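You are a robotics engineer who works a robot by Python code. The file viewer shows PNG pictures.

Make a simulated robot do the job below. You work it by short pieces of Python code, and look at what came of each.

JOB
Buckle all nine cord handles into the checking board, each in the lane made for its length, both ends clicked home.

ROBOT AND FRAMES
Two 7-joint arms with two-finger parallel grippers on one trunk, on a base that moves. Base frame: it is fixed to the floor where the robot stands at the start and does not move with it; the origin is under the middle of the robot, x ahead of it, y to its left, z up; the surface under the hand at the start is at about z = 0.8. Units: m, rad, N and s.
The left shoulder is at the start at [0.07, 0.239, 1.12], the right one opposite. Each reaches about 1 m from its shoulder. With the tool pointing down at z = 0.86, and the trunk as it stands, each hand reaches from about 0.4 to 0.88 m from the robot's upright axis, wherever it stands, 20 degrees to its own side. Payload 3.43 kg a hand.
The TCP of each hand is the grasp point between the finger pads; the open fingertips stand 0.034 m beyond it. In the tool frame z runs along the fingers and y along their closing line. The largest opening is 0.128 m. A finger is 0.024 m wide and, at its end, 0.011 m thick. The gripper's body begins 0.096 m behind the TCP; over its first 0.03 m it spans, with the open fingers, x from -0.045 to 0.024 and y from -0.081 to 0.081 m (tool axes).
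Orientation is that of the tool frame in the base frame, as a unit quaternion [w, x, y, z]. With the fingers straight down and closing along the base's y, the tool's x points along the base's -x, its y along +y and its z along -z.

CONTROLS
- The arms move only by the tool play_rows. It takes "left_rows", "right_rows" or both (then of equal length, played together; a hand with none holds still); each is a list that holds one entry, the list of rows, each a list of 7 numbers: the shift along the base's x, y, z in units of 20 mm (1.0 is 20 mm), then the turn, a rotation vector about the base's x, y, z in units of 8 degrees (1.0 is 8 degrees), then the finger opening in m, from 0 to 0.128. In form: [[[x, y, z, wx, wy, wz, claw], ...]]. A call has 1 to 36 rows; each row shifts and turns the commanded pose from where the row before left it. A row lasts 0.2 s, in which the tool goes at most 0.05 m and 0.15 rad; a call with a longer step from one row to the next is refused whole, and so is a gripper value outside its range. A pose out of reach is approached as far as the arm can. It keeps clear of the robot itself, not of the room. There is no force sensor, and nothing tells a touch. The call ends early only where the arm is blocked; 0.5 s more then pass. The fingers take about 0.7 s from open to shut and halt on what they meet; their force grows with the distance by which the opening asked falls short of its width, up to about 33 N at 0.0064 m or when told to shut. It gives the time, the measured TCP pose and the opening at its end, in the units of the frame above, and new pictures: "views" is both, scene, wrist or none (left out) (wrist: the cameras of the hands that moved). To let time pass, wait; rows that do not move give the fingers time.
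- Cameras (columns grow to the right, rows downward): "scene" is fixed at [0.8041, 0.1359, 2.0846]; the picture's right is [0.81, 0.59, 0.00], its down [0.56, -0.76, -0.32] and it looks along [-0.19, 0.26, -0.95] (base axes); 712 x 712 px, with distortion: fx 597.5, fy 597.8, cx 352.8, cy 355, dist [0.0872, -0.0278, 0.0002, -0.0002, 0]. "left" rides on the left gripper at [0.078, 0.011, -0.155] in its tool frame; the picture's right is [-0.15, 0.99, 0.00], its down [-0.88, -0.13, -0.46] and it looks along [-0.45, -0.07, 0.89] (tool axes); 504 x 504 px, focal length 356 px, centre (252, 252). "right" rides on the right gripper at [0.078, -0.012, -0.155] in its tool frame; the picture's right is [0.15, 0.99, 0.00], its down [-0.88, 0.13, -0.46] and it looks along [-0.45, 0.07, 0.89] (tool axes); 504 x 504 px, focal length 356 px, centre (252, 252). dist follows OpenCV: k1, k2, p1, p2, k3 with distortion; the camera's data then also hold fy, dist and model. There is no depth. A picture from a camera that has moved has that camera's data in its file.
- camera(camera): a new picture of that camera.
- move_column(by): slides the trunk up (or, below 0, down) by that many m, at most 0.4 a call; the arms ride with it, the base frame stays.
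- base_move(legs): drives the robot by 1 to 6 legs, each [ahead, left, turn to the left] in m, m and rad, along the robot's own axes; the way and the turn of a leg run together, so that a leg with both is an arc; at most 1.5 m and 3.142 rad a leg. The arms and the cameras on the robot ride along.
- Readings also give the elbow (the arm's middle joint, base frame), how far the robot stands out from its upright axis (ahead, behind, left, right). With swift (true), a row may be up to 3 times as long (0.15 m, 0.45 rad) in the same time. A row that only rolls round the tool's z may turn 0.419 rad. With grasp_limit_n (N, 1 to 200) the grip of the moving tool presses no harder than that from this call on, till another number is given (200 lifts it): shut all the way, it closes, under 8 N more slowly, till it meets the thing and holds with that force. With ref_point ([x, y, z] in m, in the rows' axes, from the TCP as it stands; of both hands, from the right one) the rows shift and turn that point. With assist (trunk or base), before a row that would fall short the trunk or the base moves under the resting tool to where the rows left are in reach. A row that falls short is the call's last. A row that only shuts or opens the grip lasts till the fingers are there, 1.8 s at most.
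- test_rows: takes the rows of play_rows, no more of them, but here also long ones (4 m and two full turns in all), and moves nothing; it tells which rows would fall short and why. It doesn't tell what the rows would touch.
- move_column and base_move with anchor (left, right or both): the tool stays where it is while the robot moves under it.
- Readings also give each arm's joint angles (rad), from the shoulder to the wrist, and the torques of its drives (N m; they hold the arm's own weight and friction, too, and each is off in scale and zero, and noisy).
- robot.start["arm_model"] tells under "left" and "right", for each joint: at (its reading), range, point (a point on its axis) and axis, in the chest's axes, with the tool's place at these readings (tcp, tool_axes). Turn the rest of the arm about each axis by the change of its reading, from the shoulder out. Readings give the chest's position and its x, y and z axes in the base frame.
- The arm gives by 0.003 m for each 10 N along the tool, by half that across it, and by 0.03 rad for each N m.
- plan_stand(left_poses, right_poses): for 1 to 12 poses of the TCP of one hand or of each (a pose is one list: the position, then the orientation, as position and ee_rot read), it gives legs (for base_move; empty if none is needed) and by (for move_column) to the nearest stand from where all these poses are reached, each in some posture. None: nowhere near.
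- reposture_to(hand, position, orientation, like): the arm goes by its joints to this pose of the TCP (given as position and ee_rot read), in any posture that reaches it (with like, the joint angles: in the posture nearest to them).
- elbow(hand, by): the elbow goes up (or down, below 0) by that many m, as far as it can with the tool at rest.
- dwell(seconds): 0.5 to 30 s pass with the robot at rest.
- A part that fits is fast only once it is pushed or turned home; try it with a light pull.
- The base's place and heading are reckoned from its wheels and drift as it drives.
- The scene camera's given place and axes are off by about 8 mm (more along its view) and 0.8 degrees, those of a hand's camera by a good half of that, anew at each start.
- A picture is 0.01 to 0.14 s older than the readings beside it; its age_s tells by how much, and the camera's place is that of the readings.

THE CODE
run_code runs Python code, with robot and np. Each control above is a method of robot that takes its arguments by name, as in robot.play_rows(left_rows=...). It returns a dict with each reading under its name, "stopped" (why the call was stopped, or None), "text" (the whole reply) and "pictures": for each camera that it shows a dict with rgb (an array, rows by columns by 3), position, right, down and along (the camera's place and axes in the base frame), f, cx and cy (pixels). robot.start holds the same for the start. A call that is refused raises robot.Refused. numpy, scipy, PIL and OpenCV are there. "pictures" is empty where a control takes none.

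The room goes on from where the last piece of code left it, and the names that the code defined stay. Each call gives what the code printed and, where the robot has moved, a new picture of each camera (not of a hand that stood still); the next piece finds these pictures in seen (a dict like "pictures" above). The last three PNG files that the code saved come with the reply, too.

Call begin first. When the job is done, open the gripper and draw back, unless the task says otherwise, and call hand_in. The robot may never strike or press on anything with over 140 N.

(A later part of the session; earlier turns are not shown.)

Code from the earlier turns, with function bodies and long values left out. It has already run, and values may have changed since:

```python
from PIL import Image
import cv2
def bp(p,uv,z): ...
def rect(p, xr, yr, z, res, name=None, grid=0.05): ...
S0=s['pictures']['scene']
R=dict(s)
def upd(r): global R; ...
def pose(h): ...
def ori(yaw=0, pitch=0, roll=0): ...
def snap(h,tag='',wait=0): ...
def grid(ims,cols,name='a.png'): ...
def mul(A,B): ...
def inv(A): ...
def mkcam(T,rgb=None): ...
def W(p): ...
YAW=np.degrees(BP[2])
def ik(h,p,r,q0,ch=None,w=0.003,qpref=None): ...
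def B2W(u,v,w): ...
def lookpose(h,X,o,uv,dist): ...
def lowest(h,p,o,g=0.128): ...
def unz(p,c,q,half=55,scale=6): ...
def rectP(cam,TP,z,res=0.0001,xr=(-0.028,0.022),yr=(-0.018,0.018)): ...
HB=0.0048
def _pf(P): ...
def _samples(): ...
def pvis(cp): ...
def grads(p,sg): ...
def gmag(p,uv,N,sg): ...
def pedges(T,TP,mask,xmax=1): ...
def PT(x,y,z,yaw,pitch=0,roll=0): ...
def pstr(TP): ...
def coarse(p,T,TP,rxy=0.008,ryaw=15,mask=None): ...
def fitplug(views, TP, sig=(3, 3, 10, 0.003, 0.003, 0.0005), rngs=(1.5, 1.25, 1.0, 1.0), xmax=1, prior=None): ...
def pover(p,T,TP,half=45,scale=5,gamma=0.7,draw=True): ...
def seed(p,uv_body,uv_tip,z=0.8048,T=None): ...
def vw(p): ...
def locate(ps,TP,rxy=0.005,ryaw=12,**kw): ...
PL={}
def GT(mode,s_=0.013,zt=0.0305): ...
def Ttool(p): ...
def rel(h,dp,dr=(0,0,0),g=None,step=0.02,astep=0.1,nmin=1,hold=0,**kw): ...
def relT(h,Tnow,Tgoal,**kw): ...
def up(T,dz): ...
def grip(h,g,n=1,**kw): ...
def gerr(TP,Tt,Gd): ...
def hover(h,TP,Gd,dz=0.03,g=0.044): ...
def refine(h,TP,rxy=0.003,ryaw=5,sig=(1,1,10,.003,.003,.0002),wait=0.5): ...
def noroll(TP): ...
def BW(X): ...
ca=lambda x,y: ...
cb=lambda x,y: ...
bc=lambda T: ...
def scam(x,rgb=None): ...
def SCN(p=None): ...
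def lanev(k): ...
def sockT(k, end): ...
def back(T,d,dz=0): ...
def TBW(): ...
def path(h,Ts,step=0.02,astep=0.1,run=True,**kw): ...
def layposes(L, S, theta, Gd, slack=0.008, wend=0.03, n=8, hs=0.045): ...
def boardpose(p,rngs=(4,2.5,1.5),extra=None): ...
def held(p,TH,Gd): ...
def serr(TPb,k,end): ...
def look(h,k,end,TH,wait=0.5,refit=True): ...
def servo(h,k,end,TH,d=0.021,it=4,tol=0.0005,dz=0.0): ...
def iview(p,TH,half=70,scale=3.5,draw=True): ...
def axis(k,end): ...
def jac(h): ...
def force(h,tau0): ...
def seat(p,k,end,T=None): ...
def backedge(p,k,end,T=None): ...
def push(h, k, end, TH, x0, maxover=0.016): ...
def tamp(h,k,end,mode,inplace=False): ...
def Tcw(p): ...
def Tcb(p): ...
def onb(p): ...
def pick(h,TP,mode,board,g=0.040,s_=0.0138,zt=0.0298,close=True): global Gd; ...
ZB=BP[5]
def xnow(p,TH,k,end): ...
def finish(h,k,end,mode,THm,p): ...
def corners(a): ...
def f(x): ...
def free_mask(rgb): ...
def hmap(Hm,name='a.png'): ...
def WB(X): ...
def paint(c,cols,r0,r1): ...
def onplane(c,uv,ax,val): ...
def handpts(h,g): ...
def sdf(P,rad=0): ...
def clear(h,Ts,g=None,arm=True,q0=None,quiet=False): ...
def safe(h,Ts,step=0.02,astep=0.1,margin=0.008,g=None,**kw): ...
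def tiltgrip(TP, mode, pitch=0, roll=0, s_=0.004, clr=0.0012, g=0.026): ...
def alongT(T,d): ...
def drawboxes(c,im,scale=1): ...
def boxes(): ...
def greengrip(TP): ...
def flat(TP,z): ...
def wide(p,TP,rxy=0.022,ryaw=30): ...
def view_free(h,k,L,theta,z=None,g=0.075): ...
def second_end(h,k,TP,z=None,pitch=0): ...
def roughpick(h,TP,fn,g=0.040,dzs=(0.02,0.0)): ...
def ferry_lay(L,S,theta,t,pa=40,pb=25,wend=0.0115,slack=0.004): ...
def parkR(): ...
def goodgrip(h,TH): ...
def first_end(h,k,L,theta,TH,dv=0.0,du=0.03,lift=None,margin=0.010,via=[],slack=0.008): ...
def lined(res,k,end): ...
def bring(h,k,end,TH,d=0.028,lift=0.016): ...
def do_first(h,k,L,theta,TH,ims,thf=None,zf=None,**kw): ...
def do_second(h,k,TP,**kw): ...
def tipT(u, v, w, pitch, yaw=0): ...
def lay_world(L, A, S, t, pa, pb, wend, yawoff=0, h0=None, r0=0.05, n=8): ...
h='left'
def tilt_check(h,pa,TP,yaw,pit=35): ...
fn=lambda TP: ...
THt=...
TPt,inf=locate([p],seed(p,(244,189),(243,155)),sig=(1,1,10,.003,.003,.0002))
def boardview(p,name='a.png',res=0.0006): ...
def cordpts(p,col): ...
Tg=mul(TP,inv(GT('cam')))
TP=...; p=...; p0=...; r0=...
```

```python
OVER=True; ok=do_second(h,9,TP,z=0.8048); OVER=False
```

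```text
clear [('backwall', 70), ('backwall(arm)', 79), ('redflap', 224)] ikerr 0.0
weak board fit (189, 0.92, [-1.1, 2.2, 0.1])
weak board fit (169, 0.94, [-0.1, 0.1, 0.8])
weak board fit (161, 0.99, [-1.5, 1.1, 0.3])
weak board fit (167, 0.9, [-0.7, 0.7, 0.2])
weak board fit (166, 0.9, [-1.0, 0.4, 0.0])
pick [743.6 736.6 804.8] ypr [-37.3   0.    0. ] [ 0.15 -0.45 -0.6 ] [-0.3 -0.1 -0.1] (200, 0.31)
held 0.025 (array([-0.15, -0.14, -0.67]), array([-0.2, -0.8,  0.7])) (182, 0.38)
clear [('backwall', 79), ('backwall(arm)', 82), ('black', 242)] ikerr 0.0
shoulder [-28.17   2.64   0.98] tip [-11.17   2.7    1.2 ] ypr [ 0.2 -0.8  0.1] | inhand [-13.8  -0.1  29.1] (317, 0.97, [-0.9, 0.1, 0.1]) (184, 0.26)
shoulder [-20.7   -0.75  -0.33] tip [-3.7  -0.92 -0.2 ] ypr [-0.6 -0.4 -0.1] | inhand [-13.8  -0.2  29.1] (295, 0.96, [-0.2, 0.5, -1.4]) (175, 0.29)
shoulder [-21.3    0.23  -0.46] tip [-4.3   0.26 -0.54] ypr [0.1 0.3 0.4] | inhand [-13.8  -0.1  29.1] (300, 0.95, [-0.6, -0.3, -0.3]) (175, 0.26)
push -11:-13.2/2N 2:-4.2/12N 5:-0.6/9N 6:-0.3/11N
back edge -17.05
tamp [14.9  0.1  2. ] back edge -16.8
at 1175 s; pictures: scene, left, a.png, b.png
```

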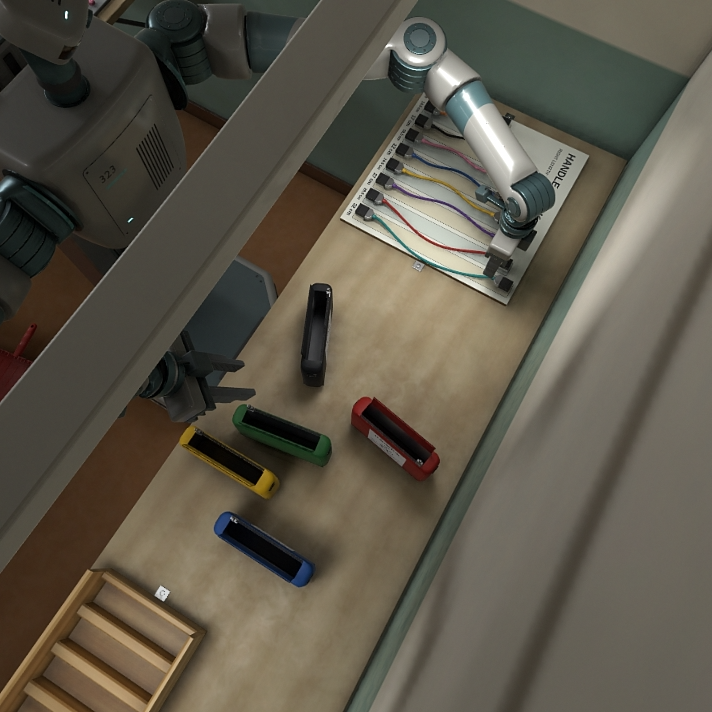

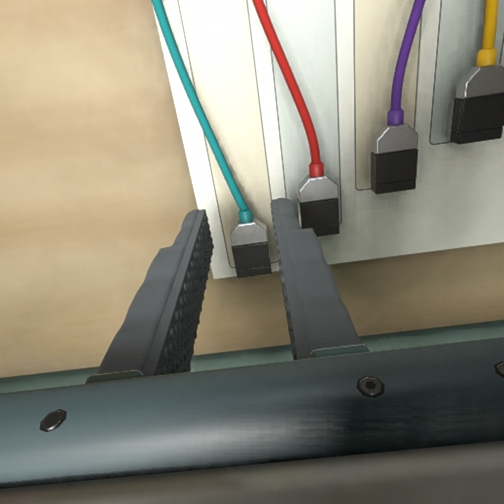

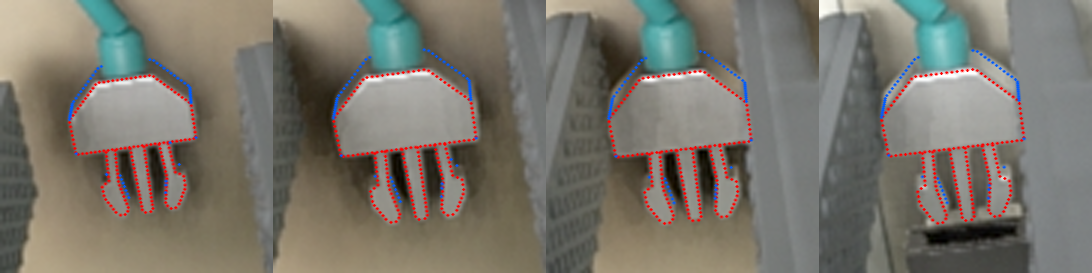

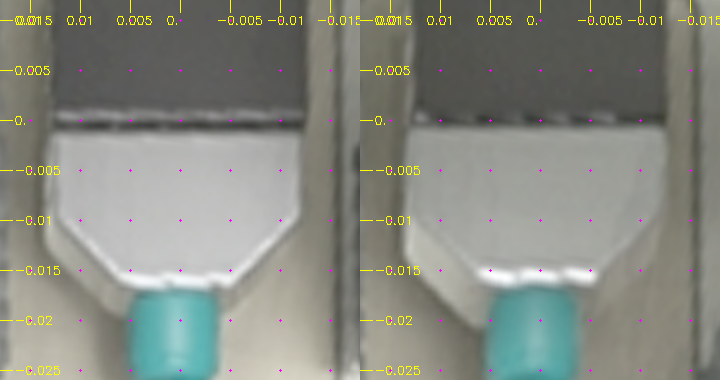

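```python
tiles={}
def inspect(ks,end,du):
    kc=ks[len(ks)//2]; S_=sockT(kc,end)[1]; v=min(S_[1]-0.011,0.385)
    if not safe(h,[(ori(YAW),BW([S_[0]+du,v,0.088]))],step=0.03,g=0.128): return
    p=snap(h,'insp',0.5); T,inf=boardpose(p); out=[]
    for k in ks:
        im=rectP(mkcam(T,p['rgb']),sockT(k,end),HB,0.0002,(-0.026,0.012),(-0.0165,0.0165)); 
        c=mul(inv(sockT(k,end)),T); im=rect(mkcam(c,p['rgb']),(-0.026,0.012),(-0.0165,0.0165),HB,0.0002,None,None)
        tiles[(k,end)]=(255*(im/255.)**0.6).astype(np.uint8); out.append((k,backedge(p,k,end,T)))
    print(end,out,inf[:2])
p0,r0=pose(h); rel(h,[-0.02,0,0.02])
inspect([7,8,9],'f',0.035); inspect([4,5,6],'f',0.055); inspect([1,2,3],'f',0.055)
inspect([1,2,3],'n',0.06); inspect([4,5,6],'n',0.06); inspect([7,8,9],'n',0.06)
grid([tiles[(k,'f')] for k in range(1,10)]+[tiles[(k,'n')][::-1,::-1] for k in range(1,10)],9,'a.png')
if safe(h,[(ori(YAW,-8),BW([0.24,0.20,0.33]))],step=0.04):
    p=onb(snap(h,'over',0.5)); boardview(p,'b.png')
```

```text
clear [('backwall(arm)', 50), ('backwall', 60), ('black', 298)] ikerr 0.0001
f [(7, np.float64(-16.35)), (8, np.float64(-16.4)), (9, np.float64(-16.55))] (399, 0.84)
clear [('backwall(arm)', 55), ('backwall', 65), ('leftwall', 219)] ikerr 0.0
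f [(4, np.float64(-20.85)), (5, np.float64(-16.5)), (6, np.float64(-16.5))] (425, 0.94)
clear [('leftwall', 69), ('leftwall(arm)', 92), ('backwall(arm)', 112)] ikerr 0.0
f [(1, np.float64(-21.85)), (2, np.float64(-16.45)), (3, np.float64(-15.5))] (383, 0.96)
clear [('leftwall', 69), ('leftwall(arm)', 92), ('backwall(arm)', 198)] ikerr 0.0
n [(1, np.float64(-16.1)), (2, np.float64(-15.95)), (3, np.float64(-15.45))] (747, 0.87)
clear [('leftwall', 86), ('leftwall(arm)', 91), ('black', 334)] ikerr 0.0
n [(4, np.float64(-16.1)), (5, np.float64(-16.2)), (6, np.float64(-16.15))] (843, 0.89)
clear [('leftwall(arm)', 104), ('black', 184), ('blackflap', 200)] ikerr 0.0
n [(7, np.float64(-16.3)), (8, np.float64(-16.25)), (9, np.float64(-16.55))] (619, 0.88)
clear [('leftwall(arm)', 138), ('black', 189), ('backwall(arm)', 199)] ikerr 0.0
at 1194 s; pictures: scene, left, a.png, b.png
```

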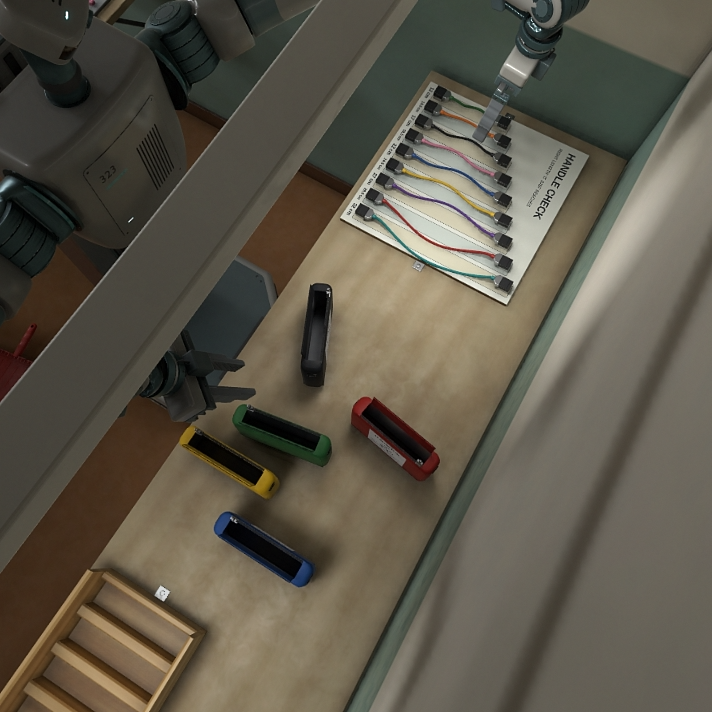

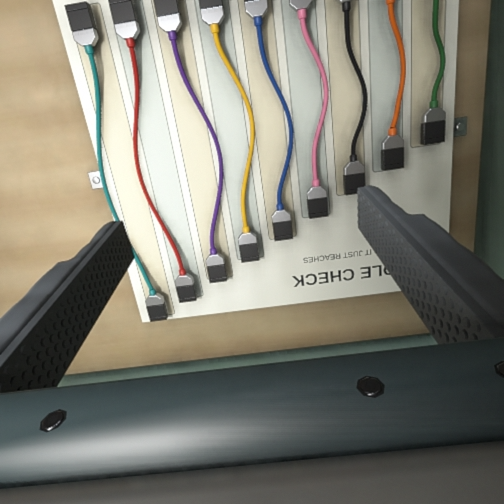

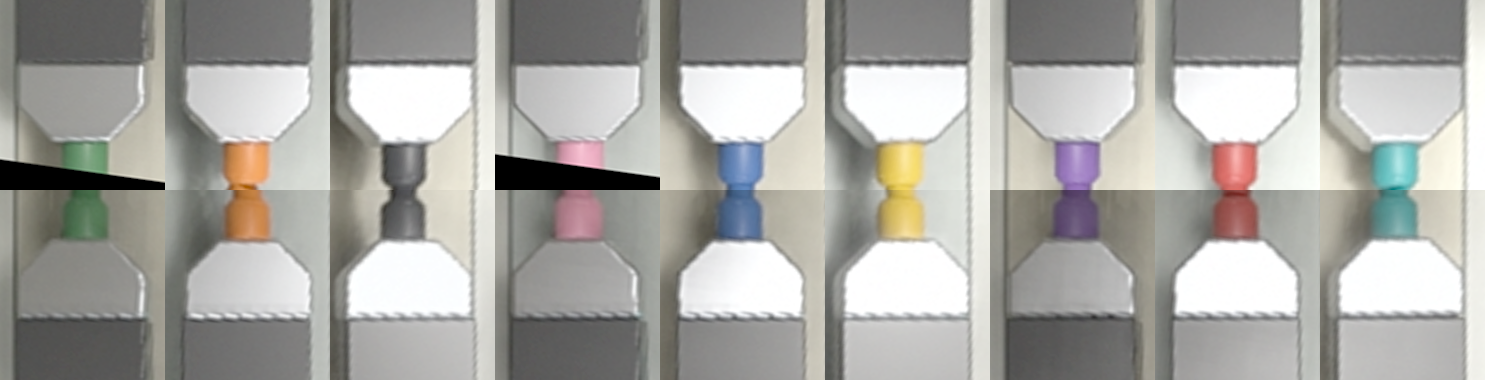

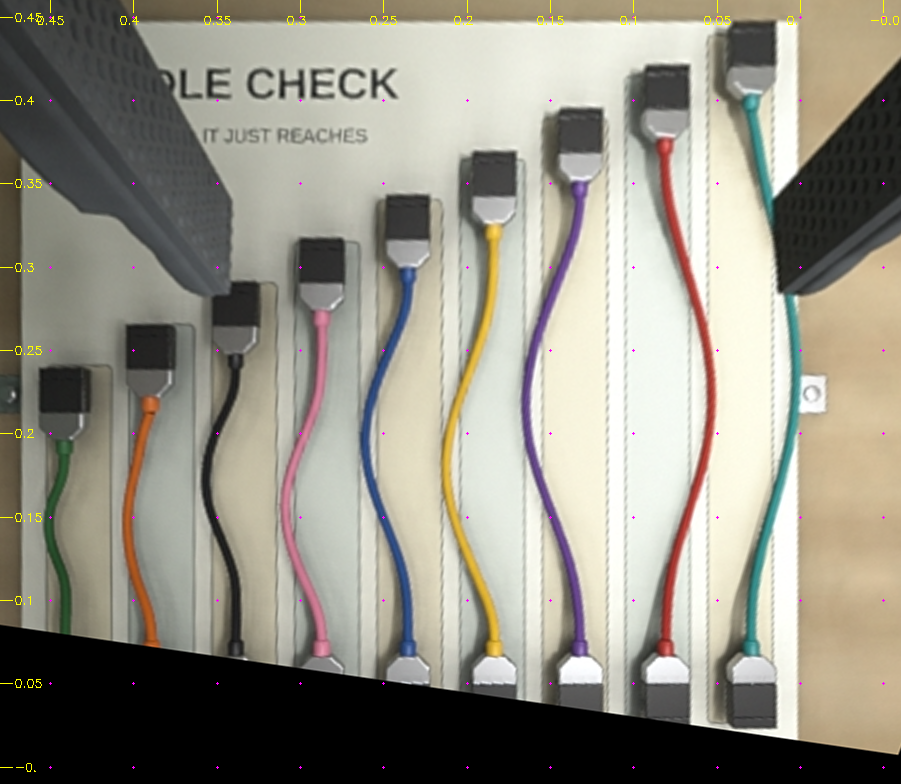

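```python
Tw=mul(TBW(),mul(sockT(9,'n'),inv(GT('cam',0.0325,0.0295))))
if safe(h,[up(Tw,0.12),up(Tw,0.04)],step=0.035,g=0.036):
    p=tamp(h,9,'n','cam'); im=seat(p,9,'n',p['Tb'])
    inspect([7,8,9],'n',0.06)
    grid([im,cv2.resize(tiles[(9,'n')],(360,380))],2,'a.png')
safe(h,[(ori(YAW),np.array([0.40,0.80,1.05])),(ori(YAW),np.array([0.36,0.72,1.12]))],step=0.035,g=0.128)
grip('right',0.128)
upd(robot.dwell(seconds=3)); pe=snap('scene')
a=S0['rgb'][260:620,160:470]; b=pe['rgb'][260:620,160:470]
Image.fromarray(np.hstack([a,b,cv2.absdiff(a,b)])).resize((1395,540),Image.BICUBIC).save('b.png')
print(R['left_opening'],R['right_opening'],R['left_position'],R['right_position'])
```

```text
clear [('leftwall(arm)', 144), ('black', 162), ('blackflap', 170)] ikerr 0.0
tamp [-16.4   1.1  -8.7] back edge -15.65
clear [('leftwall(arm)', 140), ('black', 159), ('blackflap', 175)] ikerr 0.0
n [(7, np.float64(-16.2)), (8, np.float64(-16.25)), (9, np.float64(-16.2))] (634, 0.88)
clear [('leftwall(arm)', 139), ('blackflap', 163), ('black', 163)] ikerr 0.0
0.1277 0.1278 [0.3602, 0.7195, 1.1225] [0.5024, 0.2507, 1.1506]
at 1215 s; pictures: scene, right, left, a.png, b.png
```

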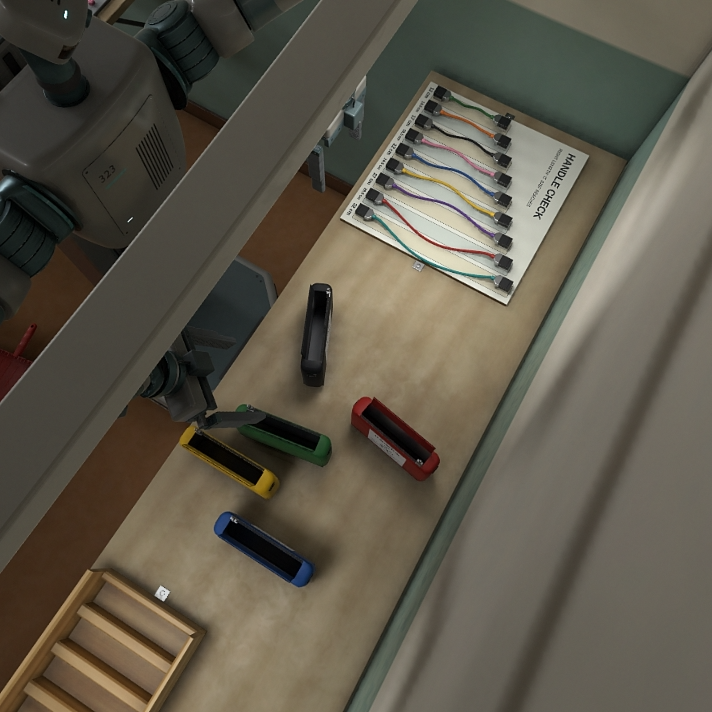

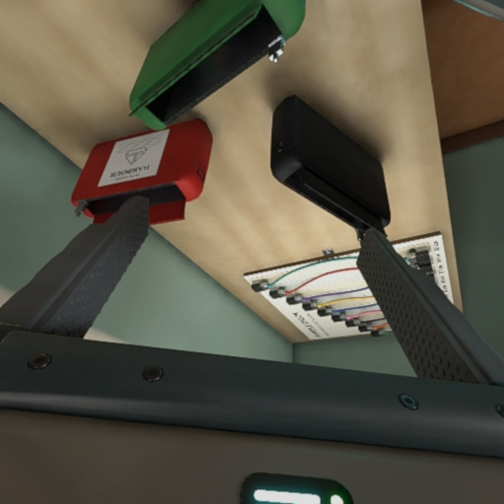

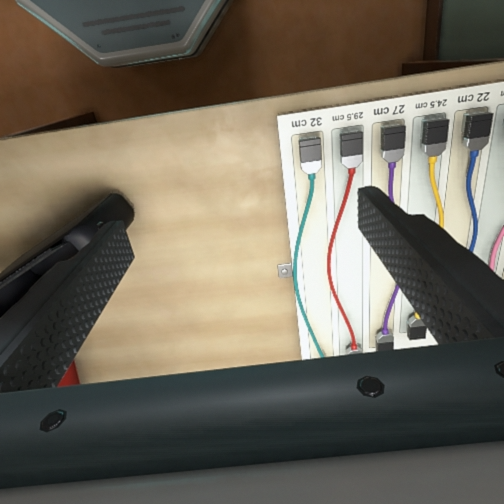

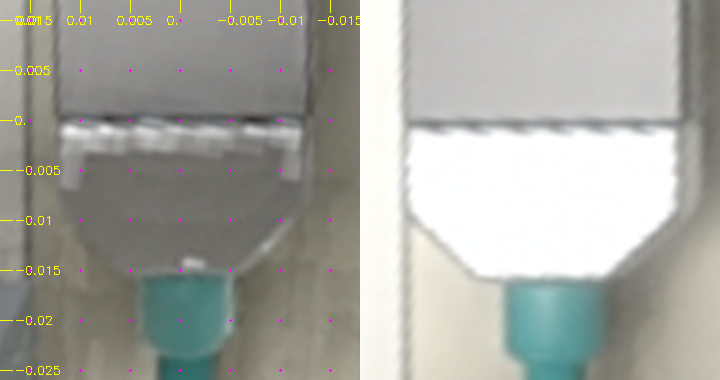

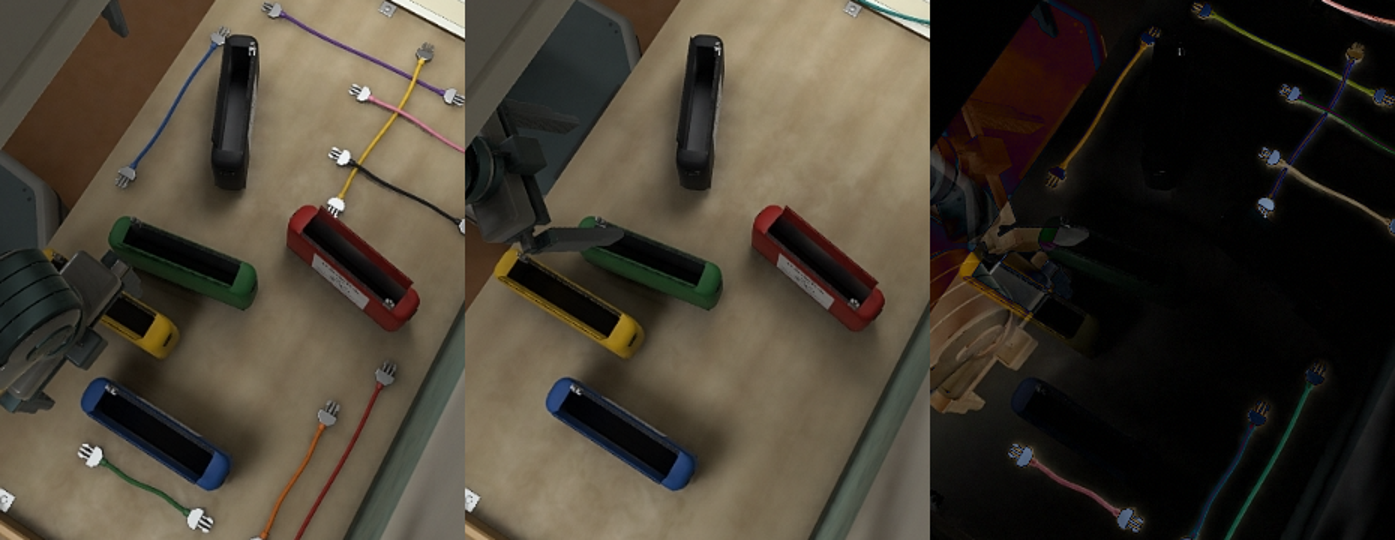

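Request:
hand_in()

```text
Handed in.
```

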